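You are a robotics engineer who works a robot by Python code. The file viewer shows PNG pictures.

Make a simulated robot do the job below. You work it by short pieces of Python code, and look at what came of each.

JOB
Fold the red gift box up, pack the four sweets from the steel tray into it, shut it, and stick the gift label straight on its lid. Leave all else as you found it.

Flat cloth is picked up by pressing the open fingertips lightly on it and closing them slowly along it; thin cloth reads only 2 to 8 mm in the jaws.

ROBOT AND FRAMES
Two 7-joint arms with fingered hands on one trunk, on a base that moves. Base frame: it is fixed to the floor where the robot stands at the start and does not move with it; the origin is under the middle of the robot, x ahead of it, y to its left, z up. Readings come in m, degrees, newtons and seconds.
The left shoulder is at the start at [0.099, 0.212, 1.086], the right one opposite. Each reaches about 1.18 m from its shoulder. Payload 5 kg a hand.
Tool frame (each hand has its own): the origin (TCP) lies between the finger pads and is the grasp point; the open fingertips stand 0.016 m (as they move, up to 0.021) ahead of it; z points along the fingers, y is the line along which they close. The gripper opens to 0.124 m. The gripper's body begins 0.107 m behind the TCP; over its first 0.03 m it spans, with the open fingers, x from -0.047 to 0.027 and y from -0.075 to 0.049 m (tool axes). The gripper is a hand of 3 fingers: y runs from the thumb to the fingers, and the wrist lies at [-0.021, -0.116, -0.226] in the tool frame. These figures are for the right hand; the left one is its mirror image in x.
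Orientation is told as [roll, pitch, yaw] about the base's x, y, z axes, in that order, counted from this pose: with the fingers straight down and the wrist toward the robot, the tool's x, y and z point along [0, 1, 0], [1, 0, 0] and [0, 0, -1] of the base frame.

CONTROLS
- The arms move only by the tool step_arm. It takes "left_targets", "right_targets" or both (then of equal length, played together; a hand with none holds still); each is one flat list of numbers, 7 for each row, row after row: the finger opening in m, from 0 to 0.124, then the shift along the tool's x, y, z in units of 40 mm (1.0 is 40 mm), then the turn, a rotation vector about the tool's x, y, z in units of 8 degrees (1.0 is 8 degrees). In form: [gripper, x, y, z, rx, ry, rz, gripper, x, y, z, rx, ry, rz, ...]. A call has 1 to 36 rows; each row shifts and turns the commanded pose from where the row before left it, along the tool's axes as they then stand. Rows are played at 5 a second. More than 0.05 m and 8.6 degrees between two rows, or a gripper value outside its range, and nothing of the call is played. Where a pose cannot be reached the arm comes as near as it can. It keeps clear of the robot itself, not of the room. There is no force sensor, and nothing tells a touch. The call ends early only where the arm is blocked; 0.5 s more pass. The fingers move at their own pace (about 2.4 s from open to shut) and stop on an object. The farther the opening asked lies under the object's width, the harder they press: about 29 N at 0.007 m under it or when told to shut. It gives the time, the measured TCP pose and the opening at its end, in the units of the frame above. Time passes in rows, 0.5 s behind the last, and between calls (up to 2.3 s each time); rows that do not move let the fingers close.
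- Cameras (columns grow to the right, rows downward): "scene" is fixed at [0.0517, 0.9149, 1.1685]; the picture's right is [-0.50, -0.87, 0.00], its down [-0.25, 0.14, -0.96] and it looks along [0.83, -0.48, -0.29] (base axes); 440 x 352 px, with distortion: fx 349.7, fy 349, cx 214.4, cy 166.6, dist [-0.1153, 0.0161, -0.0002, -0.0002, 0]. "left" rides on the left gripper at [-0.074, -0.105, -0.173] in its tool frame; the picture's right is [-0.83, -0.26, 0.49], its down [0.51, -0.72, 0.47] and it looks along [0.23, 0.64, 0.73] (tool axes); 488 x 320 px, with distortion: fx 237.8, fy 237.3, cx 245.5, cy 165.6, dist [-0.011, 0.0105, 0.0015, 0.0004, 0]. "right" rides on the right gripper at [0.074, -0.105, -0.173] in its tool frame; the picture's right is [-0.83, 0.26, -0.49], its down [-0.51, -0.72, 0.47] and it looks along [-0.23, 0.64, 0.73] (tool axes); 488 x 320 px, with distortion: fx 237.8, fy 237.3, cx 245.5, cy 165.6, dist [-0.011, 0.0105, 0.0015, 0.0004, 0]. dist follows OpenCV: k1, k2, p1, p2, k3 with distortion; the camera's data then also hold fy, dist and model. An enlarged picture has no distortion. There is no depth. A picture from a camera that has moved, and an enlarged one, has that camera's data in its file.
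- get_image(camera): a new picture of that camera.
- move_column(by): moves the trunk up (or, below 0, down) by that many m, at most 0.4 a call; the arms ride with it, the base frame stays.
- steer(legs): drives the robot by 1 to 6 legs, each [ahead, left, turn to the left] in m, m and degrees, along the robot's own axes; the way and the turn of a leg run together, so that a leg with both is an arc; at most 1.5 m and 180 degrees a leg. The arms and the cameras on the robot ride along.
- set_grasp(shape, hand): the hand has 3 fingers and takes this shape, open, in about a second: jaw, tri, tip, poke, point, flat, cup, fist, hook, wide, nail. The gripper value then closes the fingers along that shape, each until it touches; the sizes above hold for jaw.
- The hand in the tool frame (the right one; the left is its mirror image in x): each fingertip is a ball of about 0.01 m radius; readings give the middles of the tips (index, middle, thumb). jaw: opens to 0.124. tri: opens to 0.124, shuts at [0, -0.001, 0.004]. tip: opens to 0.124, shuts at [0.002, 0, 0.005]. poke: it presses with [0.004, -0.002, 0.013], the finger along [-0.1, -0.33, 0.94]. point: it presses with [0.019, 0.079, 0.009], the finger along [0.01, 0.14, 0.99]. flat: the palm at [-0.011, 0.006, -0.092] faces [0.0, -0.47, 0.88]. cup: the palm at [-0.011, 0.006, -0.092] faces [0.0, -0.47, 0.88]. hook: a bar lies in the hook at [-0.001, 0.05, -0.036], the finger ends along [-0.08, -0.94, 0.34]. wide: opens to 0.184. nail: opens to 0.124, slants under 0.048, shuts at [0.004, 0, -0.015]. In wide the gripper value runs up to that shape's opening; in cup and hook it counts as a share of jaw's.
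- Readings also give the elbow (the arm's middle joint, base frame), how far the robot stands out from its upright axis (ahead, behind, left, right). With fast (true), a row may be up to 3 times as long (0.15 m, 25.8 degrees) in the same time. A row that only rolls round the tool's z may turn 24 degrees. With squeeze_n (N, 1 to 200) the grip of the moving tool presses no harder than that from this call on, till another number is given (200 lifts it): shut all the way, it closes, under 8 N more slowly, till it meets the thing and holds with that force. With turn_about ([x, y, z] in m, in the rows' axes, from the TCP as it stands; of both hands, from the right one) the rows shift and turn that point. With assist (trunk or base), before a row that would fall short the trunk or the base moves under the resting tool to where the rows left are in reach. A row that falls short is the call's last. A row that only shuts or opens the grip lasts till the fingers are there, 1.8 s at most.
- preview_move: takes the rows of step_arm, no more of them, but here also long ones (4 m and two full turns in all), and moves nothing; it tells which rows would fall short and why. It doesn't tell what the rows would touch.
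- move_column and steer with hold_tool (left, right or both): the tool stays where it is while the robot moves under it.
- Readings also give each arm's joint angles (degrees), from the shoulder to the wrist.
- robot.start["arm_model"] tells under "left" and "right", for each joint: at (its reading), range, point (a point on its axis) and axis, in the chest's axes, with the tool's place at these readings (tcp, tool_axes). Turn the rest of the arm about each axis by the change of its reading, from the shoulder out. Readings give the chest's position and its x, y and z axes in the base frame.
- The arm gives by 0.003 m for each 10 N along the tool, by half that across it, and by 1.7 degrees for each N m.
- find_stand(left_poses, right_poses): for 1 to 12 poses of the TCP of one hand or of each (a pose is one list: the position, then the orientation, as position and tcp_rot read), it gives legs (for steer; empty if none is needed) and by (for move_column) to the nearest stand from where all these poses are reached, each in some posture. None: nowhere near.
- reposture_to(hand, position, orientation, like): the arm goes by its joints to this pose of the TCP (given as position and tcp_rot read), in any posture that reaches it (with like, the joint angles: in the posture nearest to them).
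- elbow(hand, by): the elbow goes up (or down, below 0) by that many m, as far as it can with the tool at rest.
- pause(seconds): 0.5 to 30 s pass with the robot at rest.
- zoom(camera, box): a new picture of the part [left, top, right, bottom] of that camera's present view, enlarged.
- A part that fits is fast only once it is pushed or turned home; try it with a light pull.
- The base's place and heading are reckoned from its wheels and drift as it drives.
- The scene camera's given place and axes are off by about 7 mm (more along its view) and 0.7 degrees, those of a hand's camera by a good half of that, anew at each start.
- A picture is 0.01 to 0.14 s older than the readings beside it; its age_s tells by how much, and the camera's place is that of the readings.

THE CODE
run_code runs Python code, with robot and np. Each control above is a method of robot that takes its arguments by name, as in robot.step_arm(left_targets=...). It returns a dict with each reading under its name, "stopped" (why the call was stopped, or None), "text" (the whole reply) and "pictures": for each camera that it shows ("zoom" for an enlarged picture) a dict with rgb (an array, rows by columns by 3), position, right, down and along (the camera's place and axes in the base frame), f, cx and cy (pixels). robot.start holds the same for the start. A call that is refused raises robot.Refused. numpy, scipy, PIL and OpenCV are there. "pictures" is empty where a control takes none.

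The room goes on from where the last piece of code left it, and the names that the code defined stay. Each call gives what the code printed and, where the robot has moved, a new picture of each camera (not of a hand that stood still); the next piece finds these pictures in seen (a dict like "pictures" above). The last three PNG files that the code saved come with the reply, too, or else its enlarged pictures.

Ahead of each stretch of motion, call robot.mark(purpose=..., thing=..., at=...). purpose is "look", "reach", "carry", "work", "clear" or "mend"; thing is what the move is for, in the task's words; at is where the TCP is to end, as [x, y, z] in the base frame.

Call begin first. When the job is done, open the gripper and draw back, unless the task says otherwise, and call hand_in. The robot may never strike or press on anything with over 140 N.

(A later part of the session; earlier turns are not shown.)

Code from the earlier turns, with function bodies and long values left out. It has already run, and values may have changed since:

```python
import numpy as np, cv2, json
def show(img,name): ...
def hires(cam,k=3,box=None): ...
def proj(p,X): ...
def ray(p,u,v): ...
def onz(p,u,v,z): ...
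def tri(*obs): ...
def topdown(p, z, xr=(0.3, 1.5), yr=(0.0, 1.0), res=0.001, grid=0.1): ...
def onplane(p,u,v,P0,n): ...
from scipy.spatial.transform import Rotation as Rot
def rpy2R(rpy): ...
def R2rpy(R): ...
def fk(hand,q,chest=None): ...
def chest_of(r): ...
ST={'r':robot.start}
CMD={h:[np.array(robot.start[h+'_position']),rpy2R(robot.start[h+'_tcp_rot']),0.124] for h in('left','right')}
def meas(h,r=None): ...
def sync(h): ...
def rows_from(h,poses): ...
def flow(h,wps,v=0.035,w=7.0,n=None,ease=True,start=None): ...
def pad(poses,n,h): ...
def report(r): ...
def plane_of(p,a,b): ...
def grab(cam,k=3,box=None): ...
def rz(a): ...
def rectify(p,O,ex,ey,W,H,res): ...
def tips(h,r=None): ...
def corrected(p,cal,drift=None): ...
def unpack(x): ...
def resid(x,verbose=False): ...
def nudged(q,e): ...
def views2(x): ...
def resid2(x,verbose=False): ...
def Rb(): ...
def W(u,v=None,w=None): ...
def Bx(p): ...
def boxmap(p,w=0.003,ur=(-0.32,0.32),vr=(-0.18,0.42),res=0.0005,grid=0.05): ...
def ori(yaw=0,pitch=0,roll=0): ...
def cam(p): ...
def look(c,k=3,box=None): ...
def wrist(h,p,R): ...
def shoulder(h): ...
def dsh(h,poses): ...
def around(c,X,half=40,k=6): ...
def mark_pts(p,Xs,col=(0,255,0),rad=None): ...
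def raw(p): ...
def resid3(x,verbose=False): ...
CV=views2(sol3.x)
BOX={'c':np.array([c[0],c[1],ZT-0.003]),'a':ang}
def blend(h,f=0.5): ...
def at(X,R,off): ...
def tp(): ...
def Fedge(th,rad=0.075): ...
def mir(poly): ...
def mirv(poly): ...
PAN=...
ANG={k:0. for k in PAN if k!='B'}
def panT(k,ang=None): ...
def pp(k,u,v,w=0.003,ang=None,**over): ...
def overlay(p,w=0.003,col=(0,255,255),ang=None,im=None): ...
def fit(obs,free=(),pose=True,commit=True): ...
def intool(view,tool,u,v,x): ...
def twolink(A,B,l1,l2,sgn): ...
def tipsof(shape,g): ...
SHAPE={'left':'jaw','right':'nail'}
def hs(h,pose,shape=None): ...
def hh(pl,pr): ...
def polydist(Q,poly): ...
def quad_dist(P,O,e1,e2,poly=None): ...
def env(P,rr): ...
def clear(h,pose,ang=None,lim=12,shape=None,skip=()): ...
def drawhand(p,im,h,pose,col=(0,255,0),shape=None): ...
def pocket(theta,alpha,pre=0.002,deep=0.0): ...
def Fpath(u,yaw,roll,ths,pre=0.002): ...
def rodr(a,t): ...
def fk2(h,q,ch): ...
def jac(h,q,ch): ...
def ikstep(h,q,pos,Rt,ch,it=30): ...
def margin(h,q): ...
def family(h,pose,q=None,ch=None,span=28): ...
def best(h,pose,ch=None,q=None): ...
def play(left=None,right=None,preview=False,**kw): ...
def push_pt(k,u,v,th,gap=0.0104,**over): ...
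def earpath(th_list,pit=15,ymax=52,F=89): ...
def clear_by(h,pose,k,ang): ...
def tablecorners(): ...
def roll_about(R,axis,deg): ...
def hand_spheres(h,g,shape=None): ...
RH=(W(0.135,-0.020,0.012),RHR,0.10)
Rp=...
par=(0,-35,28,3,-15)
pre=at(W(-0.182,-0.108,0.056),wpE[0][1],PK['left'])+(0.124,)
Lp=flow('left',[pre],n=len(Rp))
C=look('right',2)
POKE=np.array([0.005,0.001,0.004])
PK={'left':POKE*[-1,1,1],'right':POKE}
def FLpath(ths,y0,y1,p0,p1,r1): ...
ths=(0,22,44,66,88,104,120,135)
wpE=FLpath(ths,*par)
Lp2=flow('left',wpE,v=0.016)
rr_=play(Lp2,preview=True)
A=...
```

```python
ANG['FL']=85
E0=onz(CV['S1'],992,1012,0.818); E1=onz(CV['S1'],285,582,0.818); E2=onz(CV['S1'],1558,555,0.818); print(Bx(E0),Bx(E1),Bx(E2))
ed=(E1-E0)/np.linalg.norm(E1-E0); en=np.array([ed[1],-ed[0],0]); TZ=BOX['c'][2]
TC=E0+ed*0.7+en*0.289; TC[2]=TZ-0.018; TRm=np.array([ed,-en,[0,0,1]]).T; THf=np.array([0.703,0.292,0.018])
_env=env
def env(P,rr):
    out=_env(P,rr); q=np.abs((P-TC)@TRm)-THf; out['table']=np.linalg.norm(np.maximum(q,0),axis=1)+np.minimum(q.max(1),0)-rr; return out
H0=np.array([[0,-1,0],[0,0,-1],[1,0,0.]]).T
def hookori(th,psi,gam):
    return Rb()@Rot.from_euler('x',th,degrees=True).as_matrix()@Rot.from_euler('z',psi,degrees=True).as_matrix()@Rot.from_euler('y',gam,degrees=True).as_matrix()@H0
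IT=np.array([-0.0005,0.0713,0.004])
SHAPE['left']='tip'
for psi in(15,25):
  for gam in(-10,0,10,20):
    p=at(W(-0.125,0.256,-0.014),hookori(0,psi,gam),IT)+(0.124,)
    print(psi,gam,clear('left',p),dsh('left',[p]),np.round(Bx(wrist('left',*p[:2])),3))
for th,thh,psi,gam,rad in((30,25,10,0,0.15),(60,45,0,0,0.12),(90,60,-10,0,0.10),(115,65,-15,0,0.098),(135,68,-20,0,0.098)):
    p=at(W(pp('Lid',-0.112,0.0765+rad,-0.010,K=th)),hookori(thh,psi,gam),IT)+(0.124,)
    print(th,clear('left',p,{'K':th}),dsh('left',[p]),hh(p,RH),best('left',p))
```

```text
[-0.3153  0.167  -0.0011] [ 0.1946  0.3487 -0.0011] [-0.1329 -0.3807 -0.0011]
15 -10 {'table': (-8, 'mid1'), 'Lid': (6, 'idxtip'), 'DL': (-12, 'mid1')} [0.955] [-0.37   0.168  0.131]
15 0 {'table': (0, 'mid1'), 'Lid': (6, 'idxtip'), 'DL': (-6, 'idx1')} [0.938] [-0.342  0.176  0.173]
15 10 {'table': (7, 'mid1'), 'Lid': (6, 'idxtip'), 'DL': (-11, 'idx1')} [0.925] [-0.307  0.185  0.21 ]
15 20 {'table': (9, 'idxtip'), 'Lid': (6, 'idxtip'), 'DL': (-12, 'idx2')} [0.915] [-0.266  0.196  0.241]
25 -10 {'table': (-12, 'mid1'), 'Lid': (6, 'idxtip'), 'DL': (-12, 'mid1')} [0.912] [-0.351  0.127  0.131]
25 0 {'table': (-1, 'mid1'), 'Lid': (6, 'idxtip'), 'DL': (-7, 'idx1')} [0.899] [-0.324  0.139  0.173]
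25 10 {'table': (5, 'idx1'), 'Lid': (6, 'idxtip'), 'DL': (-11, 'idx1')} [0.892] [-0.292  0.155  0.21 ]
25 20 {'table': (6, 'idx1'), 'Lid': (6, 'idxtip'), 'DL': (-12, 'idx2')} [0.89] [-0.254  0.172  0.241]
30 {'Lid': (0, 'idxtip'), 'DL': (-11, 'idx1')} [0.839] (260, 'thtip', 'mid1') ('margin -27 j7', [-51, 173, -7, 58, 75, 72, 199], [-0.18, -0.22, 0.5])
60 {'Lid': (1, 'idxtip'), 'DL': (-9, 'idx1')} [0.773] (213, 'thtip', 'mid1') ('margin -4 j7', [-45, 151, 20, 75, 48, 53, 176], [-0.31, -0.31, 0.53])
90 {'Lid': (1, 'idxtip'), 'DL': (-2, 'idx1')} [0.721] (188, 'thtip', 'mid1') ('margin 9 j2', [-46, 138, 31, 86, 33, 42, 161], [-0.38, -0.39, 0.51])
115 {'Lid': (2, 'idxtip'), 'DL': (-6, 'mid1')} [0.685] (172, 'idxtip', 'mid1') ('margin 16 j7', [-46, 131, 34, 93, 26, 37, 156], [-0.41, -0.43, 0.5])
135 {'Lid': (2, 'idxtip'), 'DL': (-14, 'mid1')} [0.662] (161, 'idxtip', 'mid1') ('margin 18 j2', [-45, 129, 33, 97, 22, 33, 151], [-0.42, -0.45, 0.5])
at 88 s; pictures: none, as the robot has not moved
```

```python
def wrap(q): return (np.array(q)+180)%360-180
def branches(h,q):
    out=[]
    for fs in(0,1):
        for fw in(0,1):
            x=np.array(q,float)
            if fs: x[0]+=180; x[1]=180-x[1]; x[2]+=180
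            if fw: x[4]+=180; x[5]=-x[5]; x[6]+=180
            out.append(wrap(x))
    return out
def swivel(h,q,ch):
    P=fk2(h,q,ch)[2]; a=P[5]-P[1]; a/=np.linalg.norm(a); e=P[3]-P[1]; e-=a*(e@a); dn=np.array([0,0,-1.]); dn-=a*(dn@a); dn/=np.linalg.norm(dn); sd=np.cross(a,dn)*(1 if h=='left' else -1)
    return np.degrees(np.arctan2(e@sd,e@dn))
def allpost(h,pose,ch=None,minm=0,step=3):
    ch=ch or chest_of(ST['r']); F=family(h,pose,None,ch,span=55); out=[]
    for q in F:
        for b in branches(h,q):
            m=margin(h,b)
            if m[0]>minm and np.linalg.norm(fk2(h,b,ch)[0]-pose[0])<0.005: out.append((round(swivel(h,b,ch)),round(m[0]),np.round(b).astype(int).tolist(),np.round(Bx(fk2(h,b,ch)[2][3]),2).tolist()))
    out.sort(); res=[]; seen=set()
    for o in out:
        key=(o[0]//25,o[2][5]>0,o[2][1]>90)
        if key not in seen: seen.add(key); res.append(o)
    return res
print('now swivel',swivel('left',ST['r']['left_joint angles'],chest_of(ST['r'])))
for nm,p in(('start',at(W(-0.13,0.256,-0.014),hookori(0,25,0),IT)),('60',at(W(pp('Lid',-0.112,0.1965,-0.010,K=60)),hookori(45,0,0),IT)),('135',at(W(pp('Lid',-0.112,0.1745,-0.010,K=135)),hookori(68,-20,0),IT)),('wall',(W(-0.13,0,0.05),ori(-85,10)))):
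    print(nm)
    for o in allpost('left',p): print('   ',o)
```

```text
now swivel 136.51070593772232
start
    (-141, 5, [113, -2, 142, 34, -83, -80, 60], [-0.12, -0.2, 0.37])
    (-141, 5, [113, -2, 142, 34, 97, 80, -120], [-0.12, -0.2, 0.37])
    (-121, 17, [109, -6, 123, 34, -64, -86, 62], [-0.1, -0.2, 0.34])
    (-121, 17, [109, -6, 123, 34, 116, 86, -118], [-0.1, -0.2, 0.34])
    (-97, 15, [102, -8, 99, 34, -41, -92, 66], [-0.08, -0.2, 0.31])
    (-97, 15, [102, -8, 99, 34, 139, 92, -114], [-0.08, -0.2, 0.31])
    (-73, 2, [96, -8, 75, 34, 162, 95, -107], [-0.08, -0.21, 0.27])
    (-73, 15, [96, -8, 75, 34, -18, -95, 73], [-0.08, -0.21, 0.27])
    (-49, 18, [90, -5, 51, 34, 6, -96, 80], [-0.09, -0.23, 0.23])
    (-34, 4, [87, -2, 37, 34, -160, 95, -96], [-0.11, -0.24, 0.22])
    (-25, 21, [85, 0, 28, 34, 29, -94, 87], [-0.12, -0.25, 0.21])
    (-24, 13, [85, 0, 28, 34, -151, 94, -93], [-0.12, -0.25, 0.21])
    (0, 26, [83, 7, 4, 34, -127, 89, -88], [-0.16, -0.27, 0.2])
    (0, 26, [83, 7, 4, 34, 53, -89, 92], [-0.16, -0.27, 0.2])
    (25, 32, [84, 14, -20, 34, -103, 82, -84], [-0.2, -0.28, 0.21])
    (25, 32, [84, 14, -20, 34, 77, -82, 96], [-0.2, -0.28, 0.21])
    (54, 32, [89, 20, -49, 34, -76, 73, -84], [-0.24, -0.29, 0.24])
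    (54, 32, [89, 20, -49, 34, 104, -73, 96], [-0.24, -0.29, 0.24])
    (77, 32, [95, 23, -74, 34, -53, 67, -88], [-0.26, -0.29, 0.27])
    (77, 32, [95, 23, -74, 34, 127, -67, 92], [-0.26, -0.29, 0.27])
    (103, 8, [103, 24, -102, 34, 156, -62, 85], [-0.26, -0.27, 0.32])
    (103, 32, [103, 24, -102, 34, -24, 62, -95], [-0.26, -0.27, 0.32])
    (125, 22, [109, 21, -125, 34, 0, 61, -102], [-0.25, -0.26, 0.35])
    (143, 3, [113, 18, -144, 34, -160, -62, 72], [-0.23, -0.25, 0.37])
60
    (-143, 2, [130, -8, 145, 75, -75, -93, -14], [-0.07, -0.19, 0.51])
    (-143, 2, [130, -8, 145, 75, 105, 93, 166], [-0.07, -0.19, 0.51])
    (-124, 1, [122, -16, 128, 75, 120, 104, 171], [-0.01, -0.18, 0.45])
    (-124, 7, [122, -16, 128, 75, -60, -104, -9], [-0.01, -0.18, 0.45])
    (-27, 1, [70, -7, 33, 75, -138, 114, -130], [-0.05, -0.31, 0.1])
    (-27, 1, [70, -7, 33, 75, 42, -114, 50], [-0.05, -0.31, 0.1])
    (-23, 3, [68, -5, 29, 75, -133, 112, -128], [-0.06, -0.32, 0.09])
    (-23, 3, [68, -5, 29, 75, 47, -112, 52], [-0.06, -0.32, 0.09])
    (1, 16, [64, 8, 10, 75, -113, 99, -120], [-0.15, -0.37, 0.07])
    (1, 16, [64, 8, 10, 75, 67, -99, 60], [-0.15, -0.37, 0.07])
    (25, 31, [64, 23, -10, 75, -94, 84, -116], [-0.25, -0.42, 0.1])
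    (25, 31, [64, 23, -10, 75, 86, -84, 64], [-0.25, -0.42, 0.1])
    (53, 48, [71, 38, -37, 75, -71, 67, -118], [-0.34, -0.44, 0.17])
    (53, 48, [71, 38, -37, 75, 109, -67, 62], [-0.34, -0.44, 0.17])
    (76, 34, [85, 46, -65, 75, 130, -54, 53], [-0.39, -0.44, 0.26])
    (76, 45, [85, 46, -65, 75, -50, 54, -127], [-0.39, -0.44, 0.26])
    (101, 3, [107, 48, -101, 75, 161, -45, 36], [-0.4, -0.41, 0.36])
    (101, 28, [107, 48, -101, 75, -19, 45, -144], [-0.4, -0.41, 0.36])
    (110, 0, [-66, 134, 66, 75, -6, 44, -152], [-0.4, -0.4, 0.4])
    (126, 6, [-55, 139, 46, 75, 16, 45, -166], [-0.38, -0.37, 0.46])
    (126, 6, [125, 41, -134, 75, 16, 45, -166], [-0.38, -0.37, 0.46])
    (129, 5, [-54, 140, 43, 75, -159, -45, 11], [-0.37, -0.36, 0.47])
    (129, 5, [126, 40, -137, 75, -159, -45, 11], [-0.37, -0.36, 0.47])
135
    (-142, 2, [134, -9, 145, 97, -77, -93, -61], [-0.06, -0.2, 0.55])
    (-142, 2, [134, -9, 145, 97, 103, 93, 119], [-0.06, -0.2, 0.55])
    (-123, 4, [125, -19, 130, 97, -65, -107, -56], [0.01, -0.18, 0.47])
    (-123, 4, [125, -19, 130, 97, 115, 107, 124], [0.01, -0.18, 0.47])
    (-12, 1, [52, -1, 25, 97, -123, 114, -150], [-0.07, -0.43, 0.01])
    (-12, 1, [52, -1, 25, 97, 57, -114, 30], [-0.07, -0.43, 0.01])
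    (3, 11, [49, 9, 15, 97, -112, 104, -144], [-0.13, -0.48, 0.01])
    (3, 11, [49, 9, 15, 97, 68, -104, 36], [-0.13, -0.48, 0.01])
    (27, 30, [47, 27, -2, 97, -96, 85, -140], [-0.25, -0.54, 0.04])
    (27, 30, [47, 27, -2, 97, 84, -85, 40], [-0.25, -0.54, 0.04])
    (51, 32, [51, 44, -20, 97, -81, 67, -140], [-0.35, -0.57, 0.12])
    (51, 47, [51, 44, -20, 97, 99, -67, 40], [-0.35, -0.57, 0.12])
    (77, 24, [68, 59, -52, 97, -61, 48, -148], [-0.43, -0.57, 0.24])
    (77, 45, [68, 59, -52, 97, 119, -48, 32], [-0.43, -0.57, 0.24])
    (101, 5, [102, 63, -99, 97, -31, 35, -167], [-0.45, -0.53, 0.36])
    (101, 15, [102, 63, -99, 97, 149, -35, 13], [-0.45, -0.53, 0.36])
    (109, 0, [-65, 119, 64, 97, 164, -32, 2], [-0.45, -0.51, 0.41])
    (118, 3, [-55, 122, 49, 97, 0, 31, 169], [-0.44, -0.49, 0.45])
    (125, 6, [132, 54, -141, 97, 13, 32, 159], [-0.43, -0.47, 0.48])
    (125, 13, [-48, 126, 39, 97, 13, 32, 159], [-0.43, -0.47, 0.48])
    (127, 2, [-46, 127, 36, 97, -162, -32, -25], [-0.43, -0.46, 0.49])
    (127, 2, [134, 53, -144, 97, -162, -32, -25], [-0.43, -0.46, 0.49])
    (152, 3, [-36, 144, 11, 97, -126, -44, -51], [-0.36, -0.38, 0.58])
    (152, 3, [-36, 144, 11, 97, 54, 44, 129], [-0.36, -0.38, 0.58])
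wall
    (-143, 1, [134, -14, 146, 81, -99, -87, -154], [-0.02, -0.19, 0.54])
    (-143, 1, [134, -14, 146, 81, 81, 87, 26], [-0.02, -0.19, 0.54])
    (-124, 0, [126, -23, 129, 81, -85, -99, -155], [0.04, -0.18, 0.48])
    (-124, 0, [126, -23, 129, 81, 95, 99, 25], [0.04, -0.18, 0.48])
    (12, 0, [64, 13, -3, 81, -114, 115, 106], [-0.18, -0.39, 0.08])
    (12, 0, [64, 13, -3, 81, 66, -115, -74], [-0.18, -0.39, 0.08])
    (27, 9, [65, 22, -14, 81, -102, 106, 109], [-0.24, -0.41, 0.1])
    (27, 9, [65, 22, -14, 81, 78, -106, -71], [-0.24, -0.41, 0.1])
    (50, 25, [72, 35, -36, 81, -85, 90, 110], [-0.32, -0.42, 0.16])
    (50, 25, [72, 35, -36, 81, 95, -90, -70], [-0.32, -0.42, 0.16])
    (78, 43, [90, 45, -69, 81, -63, 72, 104], [-0.39, -0.42, 0.28])
    (78, 43, [90, 45, -69, 81, 117, -72, -76], [-0.39, -0.42, 0.28])
    (101, 25, [111, 46, -104, 81, 139, -60, -86], [-0.4, -0.4, 0.39])
    (101, 43, [111, 46, -104, 81, -41, 60, 94], [-0.4, -0.4, 0.39])
    (108, 3, [-63, 135, 67, 81, -34, 57, 90], [-0.39, -0.39, 0.42])
    (108, 3, [-63, 135, 67, 81, 146, -57, -90], [-0.39, -0.39, 0.42])
    (125, 6, [-51, 141, 46, 81, -14, 52, 77], [-0.37, -0.36, 0.49])
    (125, 13, [129, 39, -134, 81, -14, 52, 77], [-0.37, -0.36, 0.49])
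at 88 s; pictures: none, as the robot has not moved
```

```python
from scipy.optimize import minimize
def hookpose(th,x):
    thh,psi,gam,rad,ut=x; return at(W(pp('Lid',ut,0.0765+rad,-0.0103,K=th)),hookori(thh,psi,gam),IT)+(0.124,)
def mind(h,pose,ang,excl=('idxtip','idx3'),panels=None):
    n,P,rr=hs(h,pose); ex=np.array([k in excl for k in n]); out={}
    for k,d in env(P,rr).items(): out[k]=d.min()
    Pb=Bx(P); a=dict(ANG); a.update(ang)
    for k in panels or PAN:
        T=panT(k,a); Q=(Pb-T[:3,3])@T[:3,:3]-[0,0,0.0015]
        if np.abs(Q[:,2]).min()>0.06: continue
        out[k]=(polydist(Q,PAN[k][3])-0.0015-rr)[~ex].min()
    return out
KN={}
for th,x0,rmax in((0,(0,22,0,0.18,-0.14),0.19),(15,(12,15,0,0.17,-0.135),0.175),(30,(25,8,0,0.14,-0.125),0.145),(50,(42,0,0,0.115,-0.115),0.12),(70,(55,-5,0,0.10,-0.11),0.105),(90,(65,-8,0,0.10,-0.11),0.105),(112,(70,-10,0,0.10,-0.11),0.105),(135,(75,-10,0,0.10,-0.11),0.105)):
    sc=np.array([15,12,12,0.01,0.008])
    def cost(y):
        x=np.array(x0)+y*sc; p=hookpose(th,x); d=mind('left',p,{'K':th},panels=('Lid','K','DL','KL','F','FL','SL','IL','B'))
        c=sum((max(0,(0.004 if k in('DL','Lid','K') else 0.012)-v)/0.002)**2 for k,v in d.items())
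        return c+(y**2).sum()+(max(0,x[3]-rmax)/0.003)**2+(max(0,dsh('left',[p])[0]-0.895)/0.005)**2
    s=minimize(cost,np.zeros(5),method='Nelder-Mead',options=dict(maxfev=500,initial_simplex=np.vstack([np.zeros(5),np.eye(5)*0.7]))); x=np.array(x0)+s.x*sc; KN[th]=x
    p=hookpose(th,x); print(th,np.round(x,3),{k:round(v*1000) for k,v in mind('left',p,{'K':th}).items() if v<0.015},dsh('left',[p]))
```

```text
0 [ 0.909 29.29   5.456  0.189 -0.158] {'table': 11, 'DL': 2} [0.896]
15 [ 7.464 19.66  -3.435  0.174 -0.141] {'DL': 1} [0.895]
30 [22.806 12.491 -4.619  0.131 -0.133] {'DL': 3} [0.848]
50 [39.939  3.608 -5.75   0.11  -0.12 ] {'KL': 12, 'DL': 3} [0.815]
70 [49.114 -2.054 -4.207  0.098 -0.115] {'KL': 12, 'Lid': 15, 'DL': 3} [0.776]
90 [64.917 -2.512 -3.484  0.096 -0.114] {'KL': 12, 'Lid': 14, 'DL': 4} [0.738]
112 [71.424 -1.531 -0.998  0.096 -0.114] {'K': 15, 'Lid': 13, 'DL': 3} [0.7]
135 [81.781 -0.565  1.172  0.098 -0.115] {'K': 14, 'FL': 12, 'Lid': 13, 'DL': 3} [0.683]
at 88 s; pictures: none, as the robot has not moved
```

```python
SHAPE['left']='poke'
Rq=CMD['left'][1]
wp=[at(W(-0.128,-0.016,0.055),Rq,PK['left']),at(W(-0.165,-0.012,0.066),Rq,PK['left']),(W(-0.27,0.03,0.22),ori(-25,10,-25))]
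Lp=flow('left',wp,v=0.035,w=7)
print([clear('left',p) for p in Lp])
rr_=play(Lp,preview=True)
if 'every row' in rr_['text']:
    robot.mark(purpose='reach',thing='red gift box back wall',at=list(map(float,wp[-1][0])))
    r=play(Lp)
    r=robot.set_grasp(shape='tip',hand='left'); ST['r']=r; SHAPE['left']='tip'; CMD['left'][2]=0.124; tp()
    A=around('scene',W(-0.05,0.06,0.0),150,4); show(overlay(A),'a.png')
```

```text
[{'FL': (0, 'th2')}, {'FL': (-5, 'idx3')}, {}, {}, {}, {}, {}, {}, {}]
9 rows; every row is in reach
left fingertips at the last pose, as now bent (base frame): [[0.458, 0.508, 1.038], [0.416, 0.512, 1.086], [0.435, 0.503, 1.087]]
t=91.2 stopped: None
  left [0.4522 0.5092 1.0395] rot [-24.8, -9.3, 66.4] w 0.0 err mm [ 0.1 -0.2  0.4] deg 0.6 elbow [0.3009, 0.027, 1.419] q [-29.1, 133.3, 26.7, 83.4, 6.5, 38.5, 120.0]
  right [0.8544 0.435  0.8394] rot [-18.2, -2.5, 176.4] w 0.0982 err mm [-1.5 -2.1  8.3] deg 0.2 elbow [1.3496, 0.3095, 1.2818] q [124.7, 45.8, -127.4, 117.6, 44.0, -22.6, 21.4]
  left tool [[0.0007, 0.0688, 0.0045], [0.0121, -0.0037, -0.0572], [-0.0014, -0.0682, 0.0032]] box [[-0.2441, 0.0934, 0.2269], [-0.3064, 0.0318, 0.2658], [-0.2912, -0.0338, 0.207]]
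  right tool [[0.0068, 0.057, 0.0047], [-0.0155, 0.0575, 0.0051], [-0.0027, -0.0601, 0.0039]] box [[0.078, -0.0296, 0.016], [0.0781, -0.0082, 0.0226], [0.1953, -0.0224, 0.015]]
at 92 s; pictures: scene, left, a.png
```

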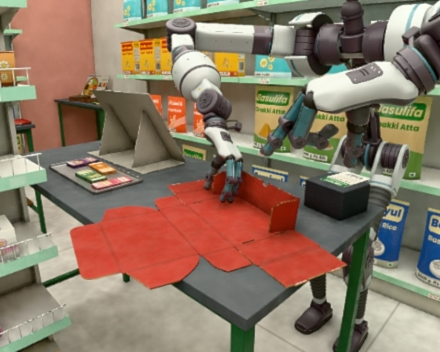

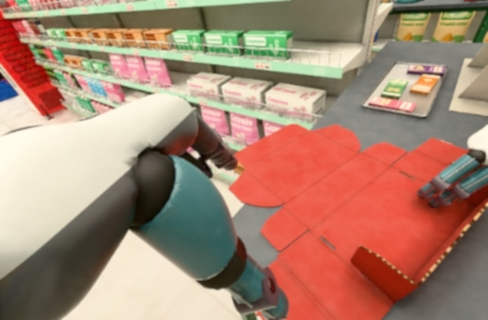

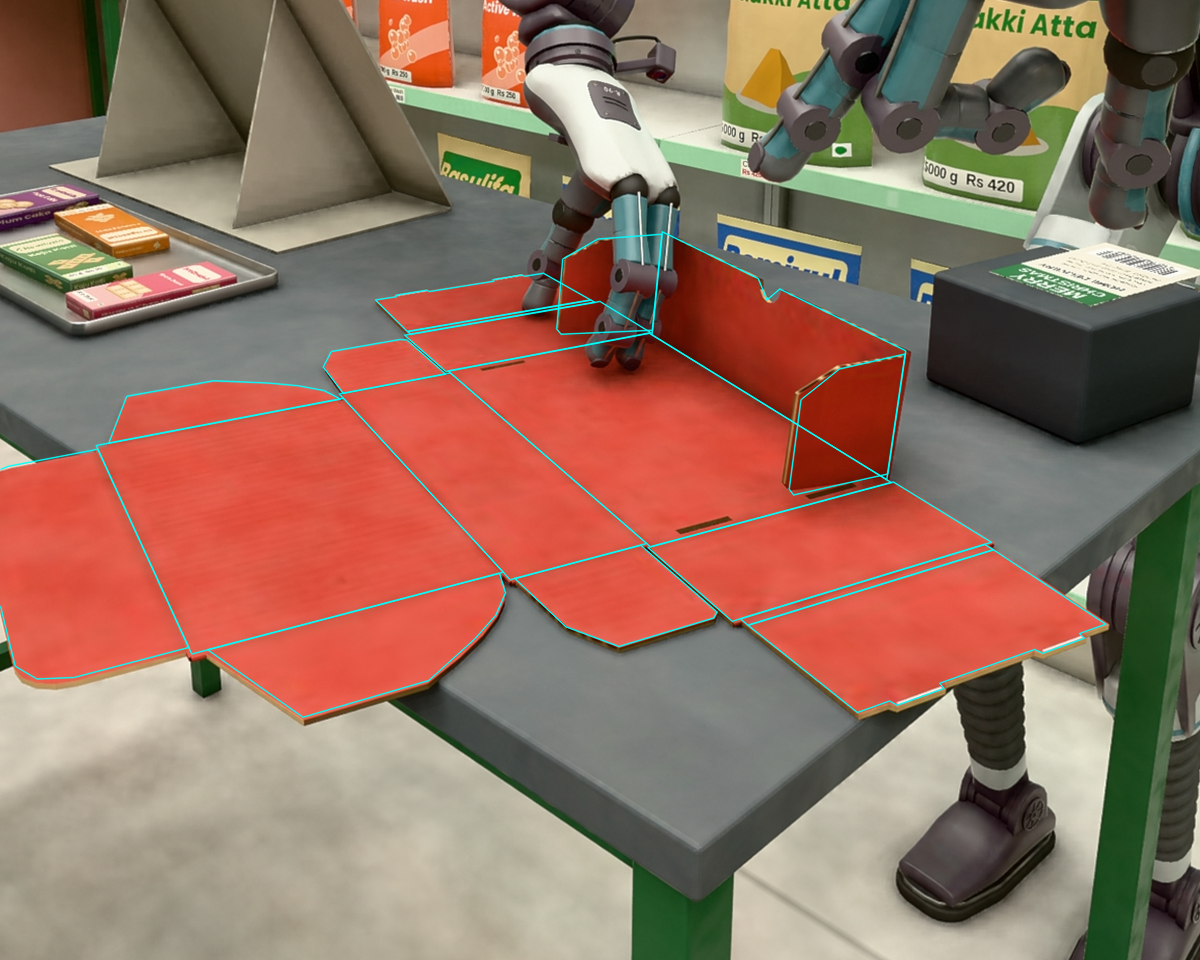

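```python
ANG['FL']=87.5
ch=chest_of(ST['r']); tgt=at(W(-0.27,0.21,0.13),hookori(30,25,10),IT)
F=[b for q in family('left',tgt,None,ch,span=55) for b in branches('left',q) if margin('left',b)[0]>20 and b[5]<0 and b[1]<90]
qg=min(F,key=lambda q:abs(swivel('left',q,ch)-58)); print(np.round(qg),swivel('left',qg,ch))
q0=np.array(ST['r']['left_joint angles'])
for s in np.linspace(0,1,9):
    p,R,P,_=fk2('left',q0+(qg-q0)*s,ch); print(round(s,2),np.round(Bx(p),2),'elbow',np.round(Bx(P[3]),2),'wrist',np.round(Bx(P[5]),2))
```

```text
[ 80.  41. -41.  65. 106. -61.  88.] 56.817134005978765
0.0 [-0.27  0.03  0.22] elbow [-0.4  -0.46  0.6 ] wrist [-0.43 -0.07  0.39]
0.12 [-0.46  0.03  0.33] elbow [-0.44 -0.57  0.6 ] wrist [-0.56 -0.17  0.46]
0.25 [-0.64 -0.04  0.39] elbow [-0.46 -0.67  0.57] wrist [-0.65 -0.28  0.47]
0.38 [-0.77 -0.12  0.37] elbow [-0.47 -0.73  0.49] wrist [-0.7  -0.36  0.42]
0.5 [-0.83 -0.17  0.27] elbow [-0.47 -0.75  0.4 ] wrist [-0.72 -0.39  0.34]
0.62 [-0.79 -0.13  0.16] elbow [-0.46 -0.72  0.32] wrist [-0.7  -0.35  0.26]
0.75 [-0.66 -0.03  0.08] elbow [-0.44 -0.64  0.25] wrist [-0.65 -0.25  0.21]
0.88 [-0.48  0.09  0.1 ] elbow [-0.41 -0.54  0.22] wrist [-0.56 -0.12  0.21]
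1.0 [-0.26  0.18  0.19] elbow [-0.37 -0.43  0.23] wrist [-0.44  0.01  0.27]
at 92 s; pictures: none, as the robot has not moved
```

```python
robot.mark(purpose='reach',thing='red gift box back wall',at=list(map(float,tgt[0])))
try:
    r=robot.reposture_to(hand='left',position=list(map(float,tgt[0])),orientation=list(map(float,R2rpy(tgt[1]))),like=list(map(float,qg)))
    ST['r']=r; CMD['left']=[tgt[0],tgt[1],0.124]; report(r); print(r['text'])
except robot.Refused as e: print('refused',e)
```

```text
t=99.2 stopped: None
  left [0.4661 0.656  1.0116] rot [-97.1, 62.6, 107.5] w 0.1219 err mm [-0.8 -0.1 -0.5] deg 0.2 elbow [0.3401, 0.0624, 1.0397] q [79.4, 39.9, -37.5, 64.5, 103.5, -62.9, 88.3]
  right [0.8543 0.4351 0.8391] rot [-18.1, -2.3, 176.4] w 0.0986 err mm [-1.6 -2.   8. ] deg 0.1 elbow [1.3498, 0.3075, 1.2793] q [125.1, 45.9, -127.4, 117.8, 44.2, -22.8, 21.4]
time: 99.2
left_position: [0.4661, 0.656, 1.0116]
left_tcp_rot: [-97.1, 62.6, 107.5]
left_width: 0.1219
left_shape: tip
left_fingertips: [[0.0, 0.0713, 0.0025], [0.0121, -0.0037, -0.0572], [0.0002, -0.0724, 0.0017]]
left_joint angles: [79.4, 39.9, -37.5, 64.5, 103.5, -62.9, 88.3]
left_elbow: [0.3401, 0.0624, 1.0397]
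right_position: [0.8543, 0.4351, 0.8391]
right_tcp_rot: [-18.1, -2.3, 176.4]
right_width: 0.0986
right_shape: jaw
right_fingertips: [[0.0067, 0.0581, 0.0046], [-0.0155, 0.0575, 0.0051], [-0.0022, -0.0607, 0.0026]]
right_joint angles: [125.1, 45.9, -127.4, 117.8, 44.2, -22.8, 21.4]
right_elbow: [1.3498, 0.3075, 1.2793]
trunk travel left (down, up): [-0.442, 0.121]
robot x, y, heading: [0.9145, -0.2146, 102.1]
stands out: [0.993, 0.26, 0.605, 0.627]
chest position: [0.9027, -0.1676, 1.2574]
chest axes: [[-0.186, 0.8769, -0.4432], [-0.9782, -0.2076, -0.0002], [-0.0922, 0.4335, 0.8964]]
at 99 s; pictures: scene, left
```

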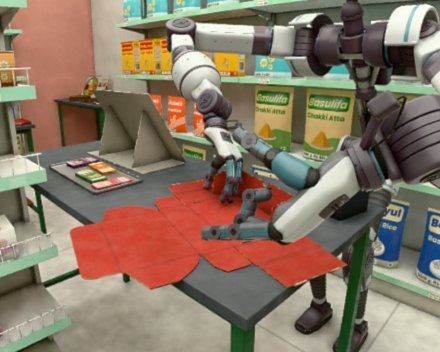

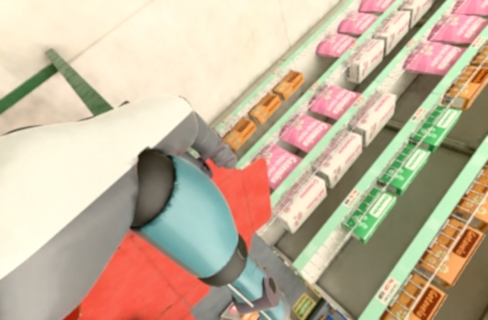

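```python
IT=np.array([0.0,0.0713,0.0035])
Rk=hookori(1,29,4)
wp=[at(W(-0.245,0.245,0.045),hookori(10,28,6),IT),at(W(-0.208,0.25,-0.011),Rk,IT)+(0.124,0.02),at(W(-0.195,0.253,-0.0135),Rk,IT)+(0.124,0.012),at(W(-0.157,0.262,-0.0135),Rk,IT)+(0.124,0.012)]
Lp=flow('left',wp,v=0.03)
for p in Lp: print(np.round(Bx(p[0]+p[1]@IT),3),{k:round(v*1000) for k,v in mind('left',p,{},excl=()).items() if v<0.015},dsh('left',[p]))
rr_=play(Lp,preview=True)
```

```text
[-0.268  0.217  0.116] {} [0.829]
[-0.261  0.231  0.09 ] {} [0.851]
[-0.254  0.241  0.067] {} [0.871]
[-0.246  0.245  0.046] {} [0.886]
[-0.237  0.248  0.027] {} [0.895]
[-0.227  0.249  0.008] {} [0.901]
[-0.216  0.25  -0.006] {} [0.906]
[-0.205  0.251 -0.012] {'table': 10} [0.908]
[-0.195  0.253 -0.014] {'table': 8, 'DL': 9} [0.906]
[-0.184  0.256 -0.014] {'table': 7, 'DL': 4} [0.904]
[-0.173  0.258 -0.014] {'table': 6, 'DL': 4} [0.902]
[-0.162  0.261 -0.014] {'table': 6, 'DL': 2} [0.9]
[-0.157  0.262 -0.014] {'table': 5, 'DL': 0} [0.899]
13 rows; every row is in reach
left fingertips at the last pose, as now bent (base frame): [[0.576, 0.736, 0.806], [0.532, 0.699, 0.884], [0.584, 0.737, 0.949]]
at 99 s; pictures: scene
```

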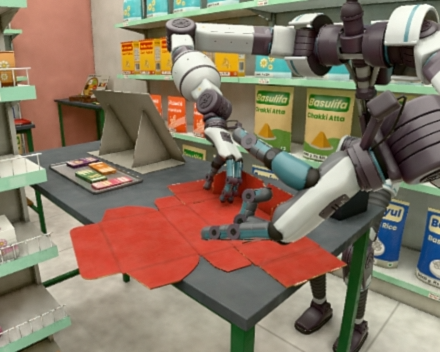

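```python
wp=[at(W(-0.245,0.247,0.045),hookori(10,28,6),IT),at(W(-0.212,0.252,-0.010),Rk,IT)+(0.124,0.02),at(W(-0.199,0.255,-0.0135),Rk,IT)+(0.124,0.012)]
robot.mark(purpose='reach',thing='red gift box lid',at=list(map(float,wp[-1][0])))
r=play(flow('left',wp,v=0.03)); tp()
A=around('scene',W(-0.19,0.24,0.02),80,5); show(mark_pts(dict(A,rgb=overlay(A)),tips('left')),'a.png')
```

```text
t=101.4 stopped: None
  left [0.535  0.7305 0.8772] rot [-18.3, 86.5, -172.1] w 0.1219 err mm [0.  0.3 0.2] deg 0.3 elbow [0.46, 0.1918, 1.0693] q [90.4, 20.9, -44.8, 29.5, 98.0, -74.3, 94.7]
  right [0.8542 0.4351 0.8391] rot [-18.1, -2.3, 176.4] w 0.0986 err mm [-1.7 -2.   8. ] deg 0.1 elbow [1.3498, 0.3075, 1.2793] q [125.1, 45.9, -127.4, 117.8, 44.2, -22.8, 21.4]
  left tool [[0.0, 0.0713, 0.0025], [0.0121, -0.0037, -0.0572], [0.0002, -0.0724, 0.0017]] box [[-0.1998, 0.2552, -0.0132], [-0.2416, 0.2166, 0.0649], [-0.1917, 0.2562, 0.1302]]
  right tool [[0.0067, 0.0581, 0.0046], [-0.0155, 0.0575, 0.0051], [-0.0022, -0.0607, 0.0026]] box [[0.0767, -0.0293, 0.0159], [0.0779, -0.008, 0.0223], [0.1957, -0.0233, 0.0158]]
at 101 s; pictures: scene, left, a.png
```

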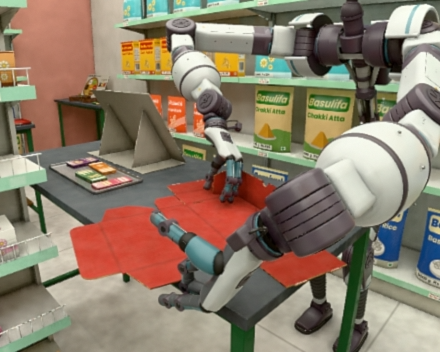

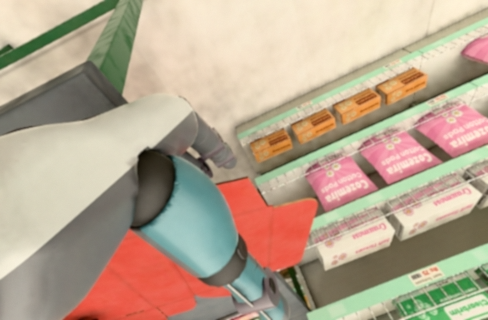

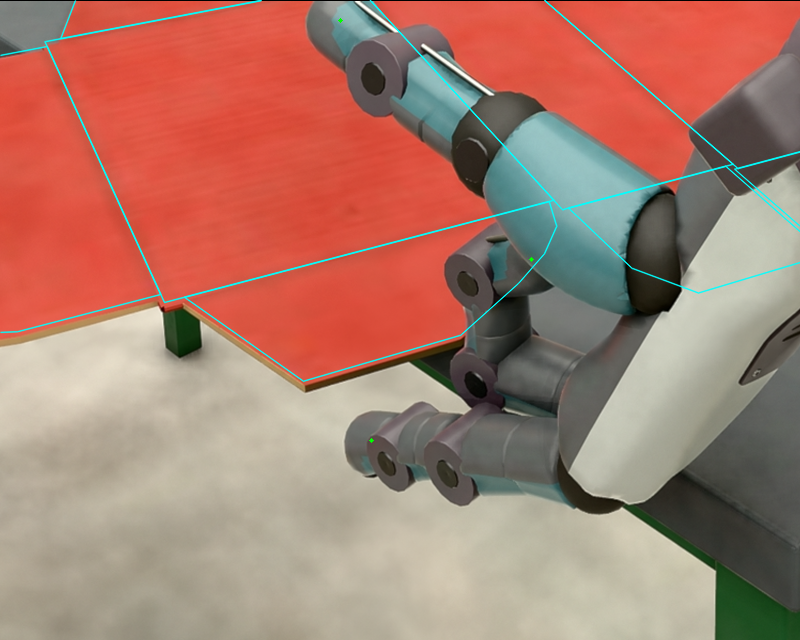

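```python
KNOT={8:(4,25,0,0.183,-0.147),18:(11,19,-3,0.168,-0.137),30:(22,12,-4.5,0.138,-0.128),40:(31,8,-5,0.122,-0.121),50:(40,4,-5.5,0.111,-0.116),60:(46,1,-5,0.104,-0.112),70:(52,-1,-4.5,0.10,-0.110),80:(58,-2,-4,0.098,-0.109),90:(64,-2.5,-3.5,0.097,-0.109),101:(68,-2,-2,0.097,-0.109),112:(72,-1.5,-1,0.097,-0.109),125:(76,-1,0,0.098,-0.109),137:(80,-1,1,0.098,-0.11)}
Lp=flow('left',[at(W(-0.157,0.264,-0.0135),Rk,IT)+(0.124,)],v=0.014,ease=False)
Lp+=flow('left',[hookpose(t,KNOT[t]) for t in(8,18,30,40,50)],v=0.018,w=5,start=Lp[-1])
Lp2=flow('left',[hookpose(t,KNOT[t]) for t in KNOT if t>50],v=0.018,w=5,start=Lp[-1])
rr_=play(Lp+Lp2,preview=True)
if 'every row' in rr_['text']:
    robot.mark(purpose='work',thing='red gift box back wall',at=list(map(float,Lp[-1][0])))
    r=play(Lp); tp(); ANG['K']=50
    A=around('scene',W(-0.05,0.14,0.08),130,4); B=look('left',2); show(overlay(A),'a.png'); show(overlay(B),'b.png')
```

```text
28 rows; every row is in reach
left fingertips at the last pose, as now bent (base frame): [[0.611, 0.486, 0.899], [0.548, 0.412, 0.901], [0.606, 0.345, 0.924]]
t=105.1 stopped: None
  left [0.5947 0.5861 0.9543] rot [-99.3, 49.0, 80.1] w 0.1106 err mm [-4.9  1.5  2. ] deg 0.9 elbow [0.3881, 0.0653, 0.9806] q [71.7, 32.8, -33.3, 65.7, 110.4, -72.4, 60.3]
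  right [0.8541 0.4348 0.8391] rot [-18.1, -2.6, 176.5] w 0.0986 err mm [-1.8 -2.3  8. ] deg 0.3 elbow [1.3502, 0.3072, 1.2821] q [125.1, 46.0, -127.5, 117.8, 44.2, -22.4, 21.2]
  left tool [[-0.0019, 0.0633, 0.0054], [0.0127, -0.0045, -0.0576], [0.0002, -0.0724, 0.0017]] box [[-0.1208, 0.156, 0.0892], [-0.188, 0.1009, 0.1242], [-0.1355, 0.0661, 0.1899]]
  right tool [[0.0073, 0.0571, 0.0044], [-0.0155, 0.0575, 0.0051], [-0.0028, -0.062, 0.0031]] box [[0.0776, -0.0303, 0.0161], [0.0778, -0.0084, 0.0226], [0.1969, -0.0228, 0.0151]]
at 106 s; pictures: scene, left, a.png, b.png
```

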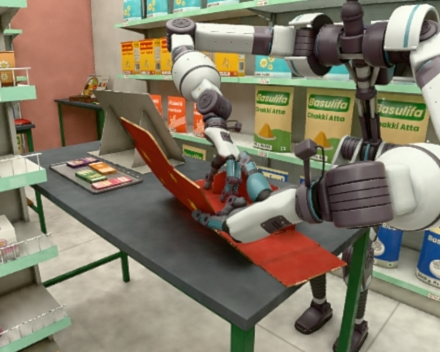

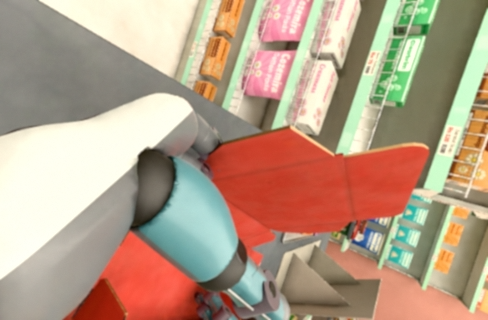

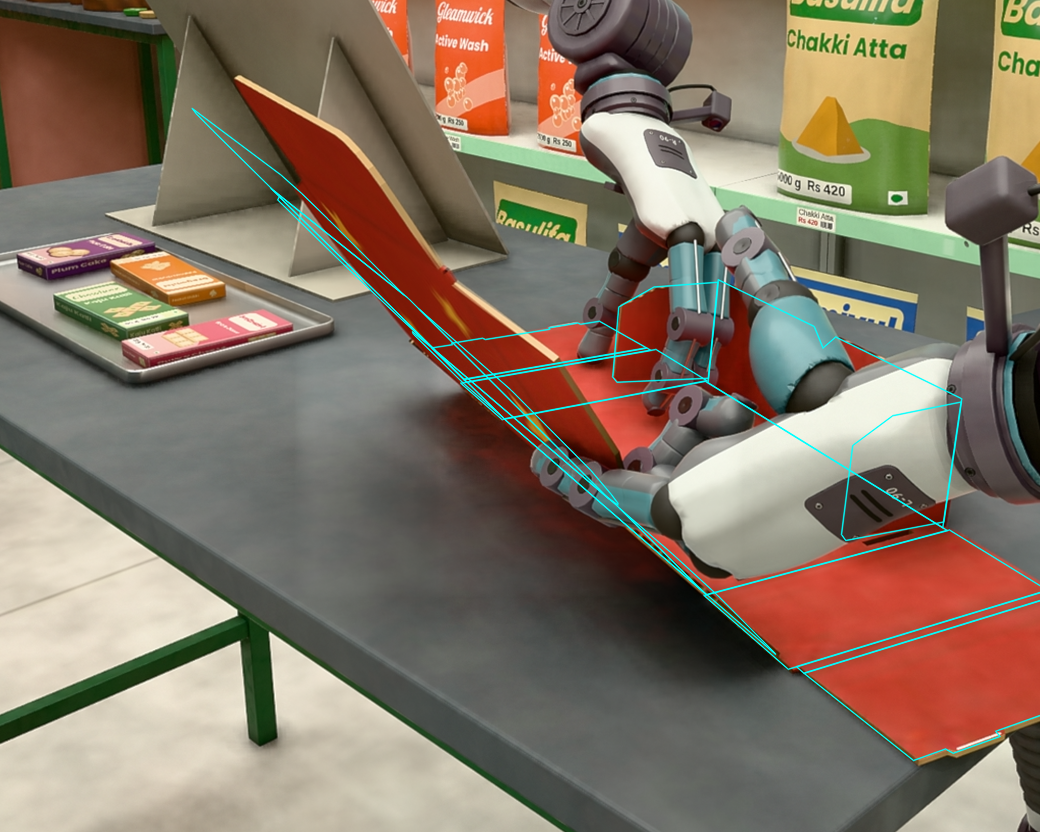

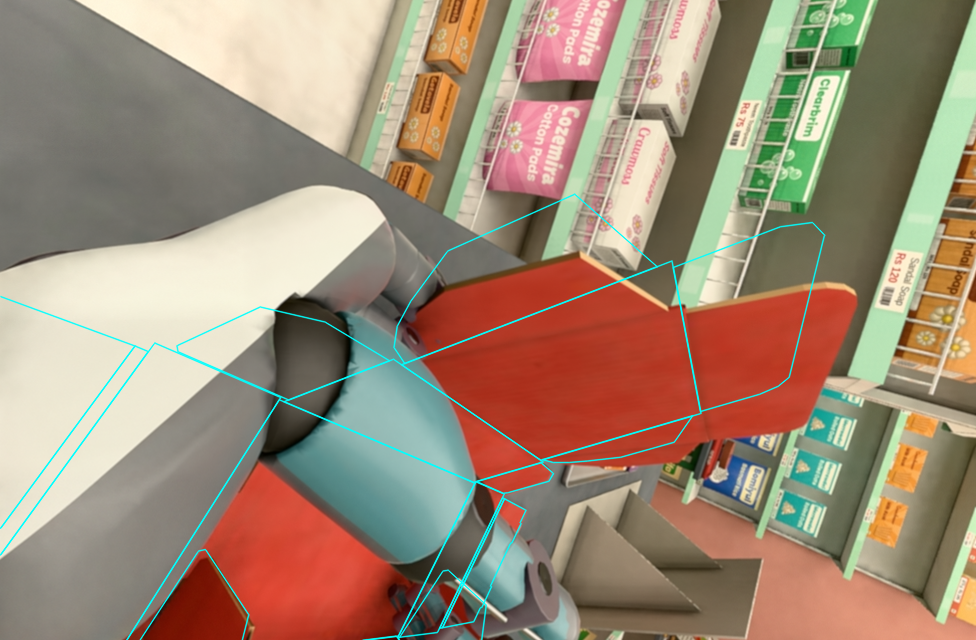

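```python
Z=around('scene',tips('left')[0]+[-0.03,-0.01,0],42,6); show(cv2.resize(Z['rgb'],None,fx=2.5,fy=2.5,interpolation=cv2.INTER_CUBIC),'a.png')
Y=look('left',6,[150,100,270,220]); show(Y['rgb'],'b.png')
fit([(A,'DLc',558,357),(A,'DLb',622,464),(A,'LidL',452,270),(A,'TR',243,77),(A,'ILB',915,760),(B,'DLc',580,259),(B,'LidL',684,310),(B,'TL',853,293),(B,'LidR',708,440),(B,'DLb',444,293)],free=['K','Lid','DL','T'],pose=False)
print({k:round(v*1000) for k,v in mind('left',meas('left')+(0.124,),{},excl=()).items() if v<0.015})
for k in('DL','KL','Lid','K'): print(k,clear_by('left',meas('left')+(0.124,),k,{}))
show(drawhand(A,overlay(A),'left',meas('left')+(0.124,)),'c.png')
```

```text
box [0.7204 0.4667 0.8191] -2.70 moved(box frame) mm [-0. -0.  0.] {'K': np.float64(41.3), 'Lid': np.float64(21.4), 'DL': np.float64(8.5), 'T': np.float64(-1.7)}
 res [3.3 9.6 2.  5.9 2.7 1.9 1.2 5.5 3.9 4.3] nudge mm [array([ 0.7, -0.1,  0.6]), array([-0.1,  3.4, -3.3])]
{'Lid': -1, 'DL': -1}
DL {'idx1': 7, 'idx2': 8, 'idx3': 5, 'idxtip': -1, 'mid1': 0, 'mid2': 1}
KL {}
Lid {'idx3': 8, 'idxtip': -1}
K {}
at 109 s; pictures: a.png, b.png, c.png
```

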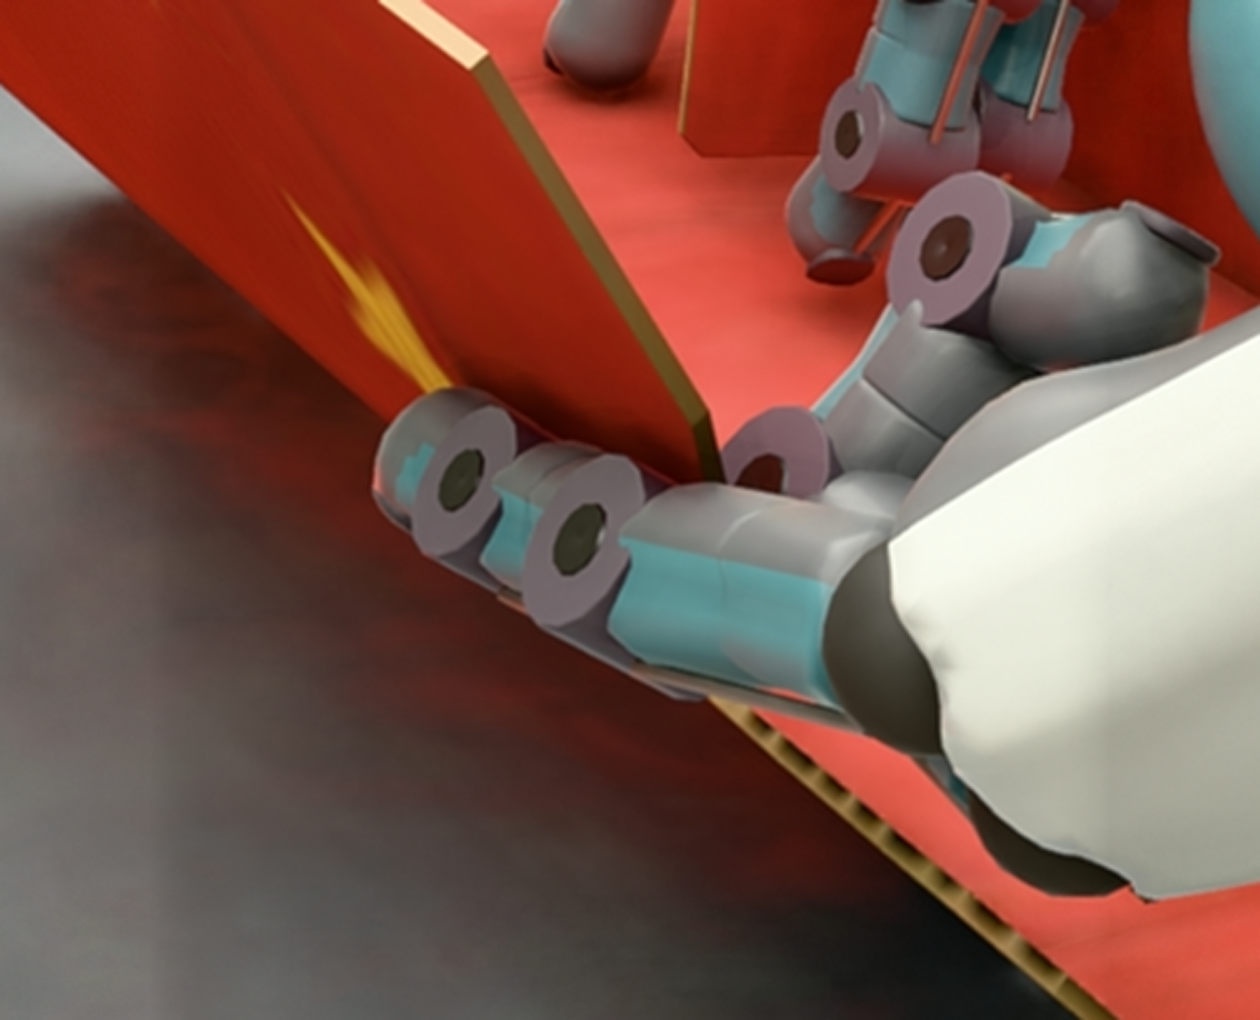

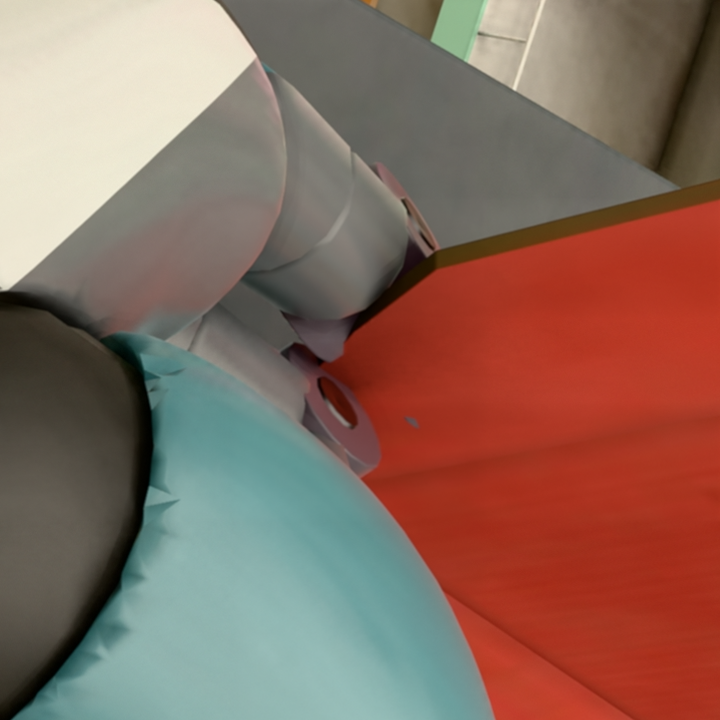

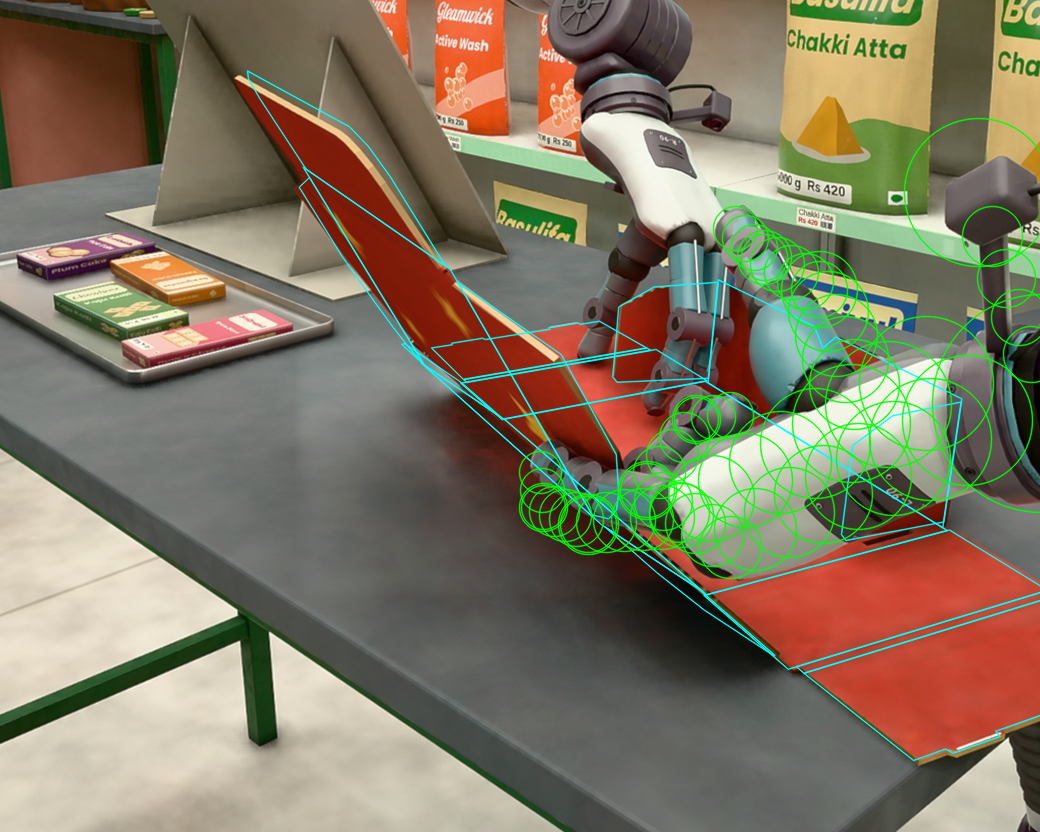

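```python
_hs2=hand_spheres
def hand_spheres(h,g,shape=None):
    shape=shape or SHAPE[h]; n,P,rr=_hs2(h,g,shape)
    if shape=='poke': return n,P,rr
    P=P.copy(); s=np.clip((g-0.05)/0.074,0,1)
    if s>0:
        i1=[i for i,k in enumerate(n) if k=='idx1']; i2=[i for i,k in enumerate(n) if k=='idx2']; i3=[i for i,k in enumerate(n) if k in('idx3','idxtip')]
        M,T=P[i1[0]].copy(),P[i3[-1]].copy(); Pp=(1-s)*P[i1[-1]]+s*(M+(T-M)*0.52+[0,0.003,0]); D=(1-s)*P[i2[-1]]+s*(M+(T-M)*0.83+[0,0.001,0])
        for ii,a,b in((i1,M,Pp),(i2,Pp,D),(i3,D,T)): P[ii]=np.linspace(a,b,len(ii))
    return n,P,rr
def hookpose(th,x,lid=0):
    thh,psi,gam,rad,ut=x; return at(W(pp('Lid',ut,0.0765+rad,-0.0103,K=th,Lid=lid)),hookori(thh,psi,gam),IT)+(0.124,)
KN={}
for th,lid,x0 in((50,14,(35,3,-8,0.103,-0.124)),(70,12,(42,0,-8,0.098,-0.12)),(90,10,(52,0,-6,0.097,-0.118)),(112,12,(66,0,-5,0.097,-0.116)),(134,10,(80,0,-4,0.098,-0.116))):
    sc=np.array([12,10,10,0.006,0.006]); ang={'K':th,'Lid':lid,'DL':5,'T':0}
    def cost(y):
        x=np.array(x0)+y*sc; p=hookpose(th,x,lid); d=mind('left',p,ang,panels=('Lid','K','DL','KL','F','FL','SL','IL','B'))
        return sum((max(0,(0.004 if k in('DL','Lid','K') else 0.010)-v)/0.002)**2 for k,v in d.items())+(y**2).sum()
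    s=minimize(cost,np.zeros(5),method='Nelder-Mead',options=dict(maxfev=500,initial_simplex=np.vstack([np.zeros(5),np.eye(5)*0.7]))); x=np.array(x0)+s.x*sc; KN[th]=(x,lid)
    p=hookpose(th,x,lid); print(th,np.round(x,3),{k:round(v*1000) for k,v in mind('left',p,ang).items() if v<0.015},clear_by('left',p,'DL',ang),clear_by('left',p,'KL',ang))
print(Bx(CMD['left'][0]+CMD['left'][1]@IT),Bx(hookpose(50,*KN[50])[0]+hookpose(50,*KN[50])[1]@IT))
```

```text
50 [ 33.23    0.424 -13.287   0.103  -0.125] {'KL': 13, 'DL': 3} {'idx1': 6, 'idx2': 3, 'idx3': 3, 'idxtip': 2, 'mid1': 3, 'mid2': 4} {}
70 [ 42.997   0.679 -12.36    0.097  -0.122] {'KL': 11, 'Lid': 13, 'DL': 3} {'idx1': 7, 'idx2': 3, 'idx3': 3, 'idxtip': 3, 'mid1': 3, 'mid2': 4} {'mid1': 11}
90 [ 54.906   2.525 -11.339   0.095  -0.121] {'KL': 12, 'Lid': 13, 'DL': 3} {'idx1': 7, 'idx2': 3, 'idx3': 3, 'idxtip': 3, 'mid1': 3, 'mid2': 4} {'mid1': 12}
112 [ 72.099   5.281 -11.986   0.094  -0.12 ] {'KL': 12, 'Lid': 12, 'DL': 3} {'idx1': 7, 'idx2': 3, 'idx3': 3, 'idxtip': 3, 'mid1': 3, 'mid2': 4} {}
134 [ 87.921   6.79  -11.6     0.094  -0.121] {'KL': 14, 'Lid': 12, 'DL': 3, 'IL': 13} {'idx1': 6, 'idx2': 3, 'idx3': 3, 'idxtip': 3, 'mid1': 3, 'mid2': 4} {}
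[-0.116   0.158   0.0795] [-0.1248  0.149   0.0796]
at 109 s; pictures: none, as the robot has not moved
```

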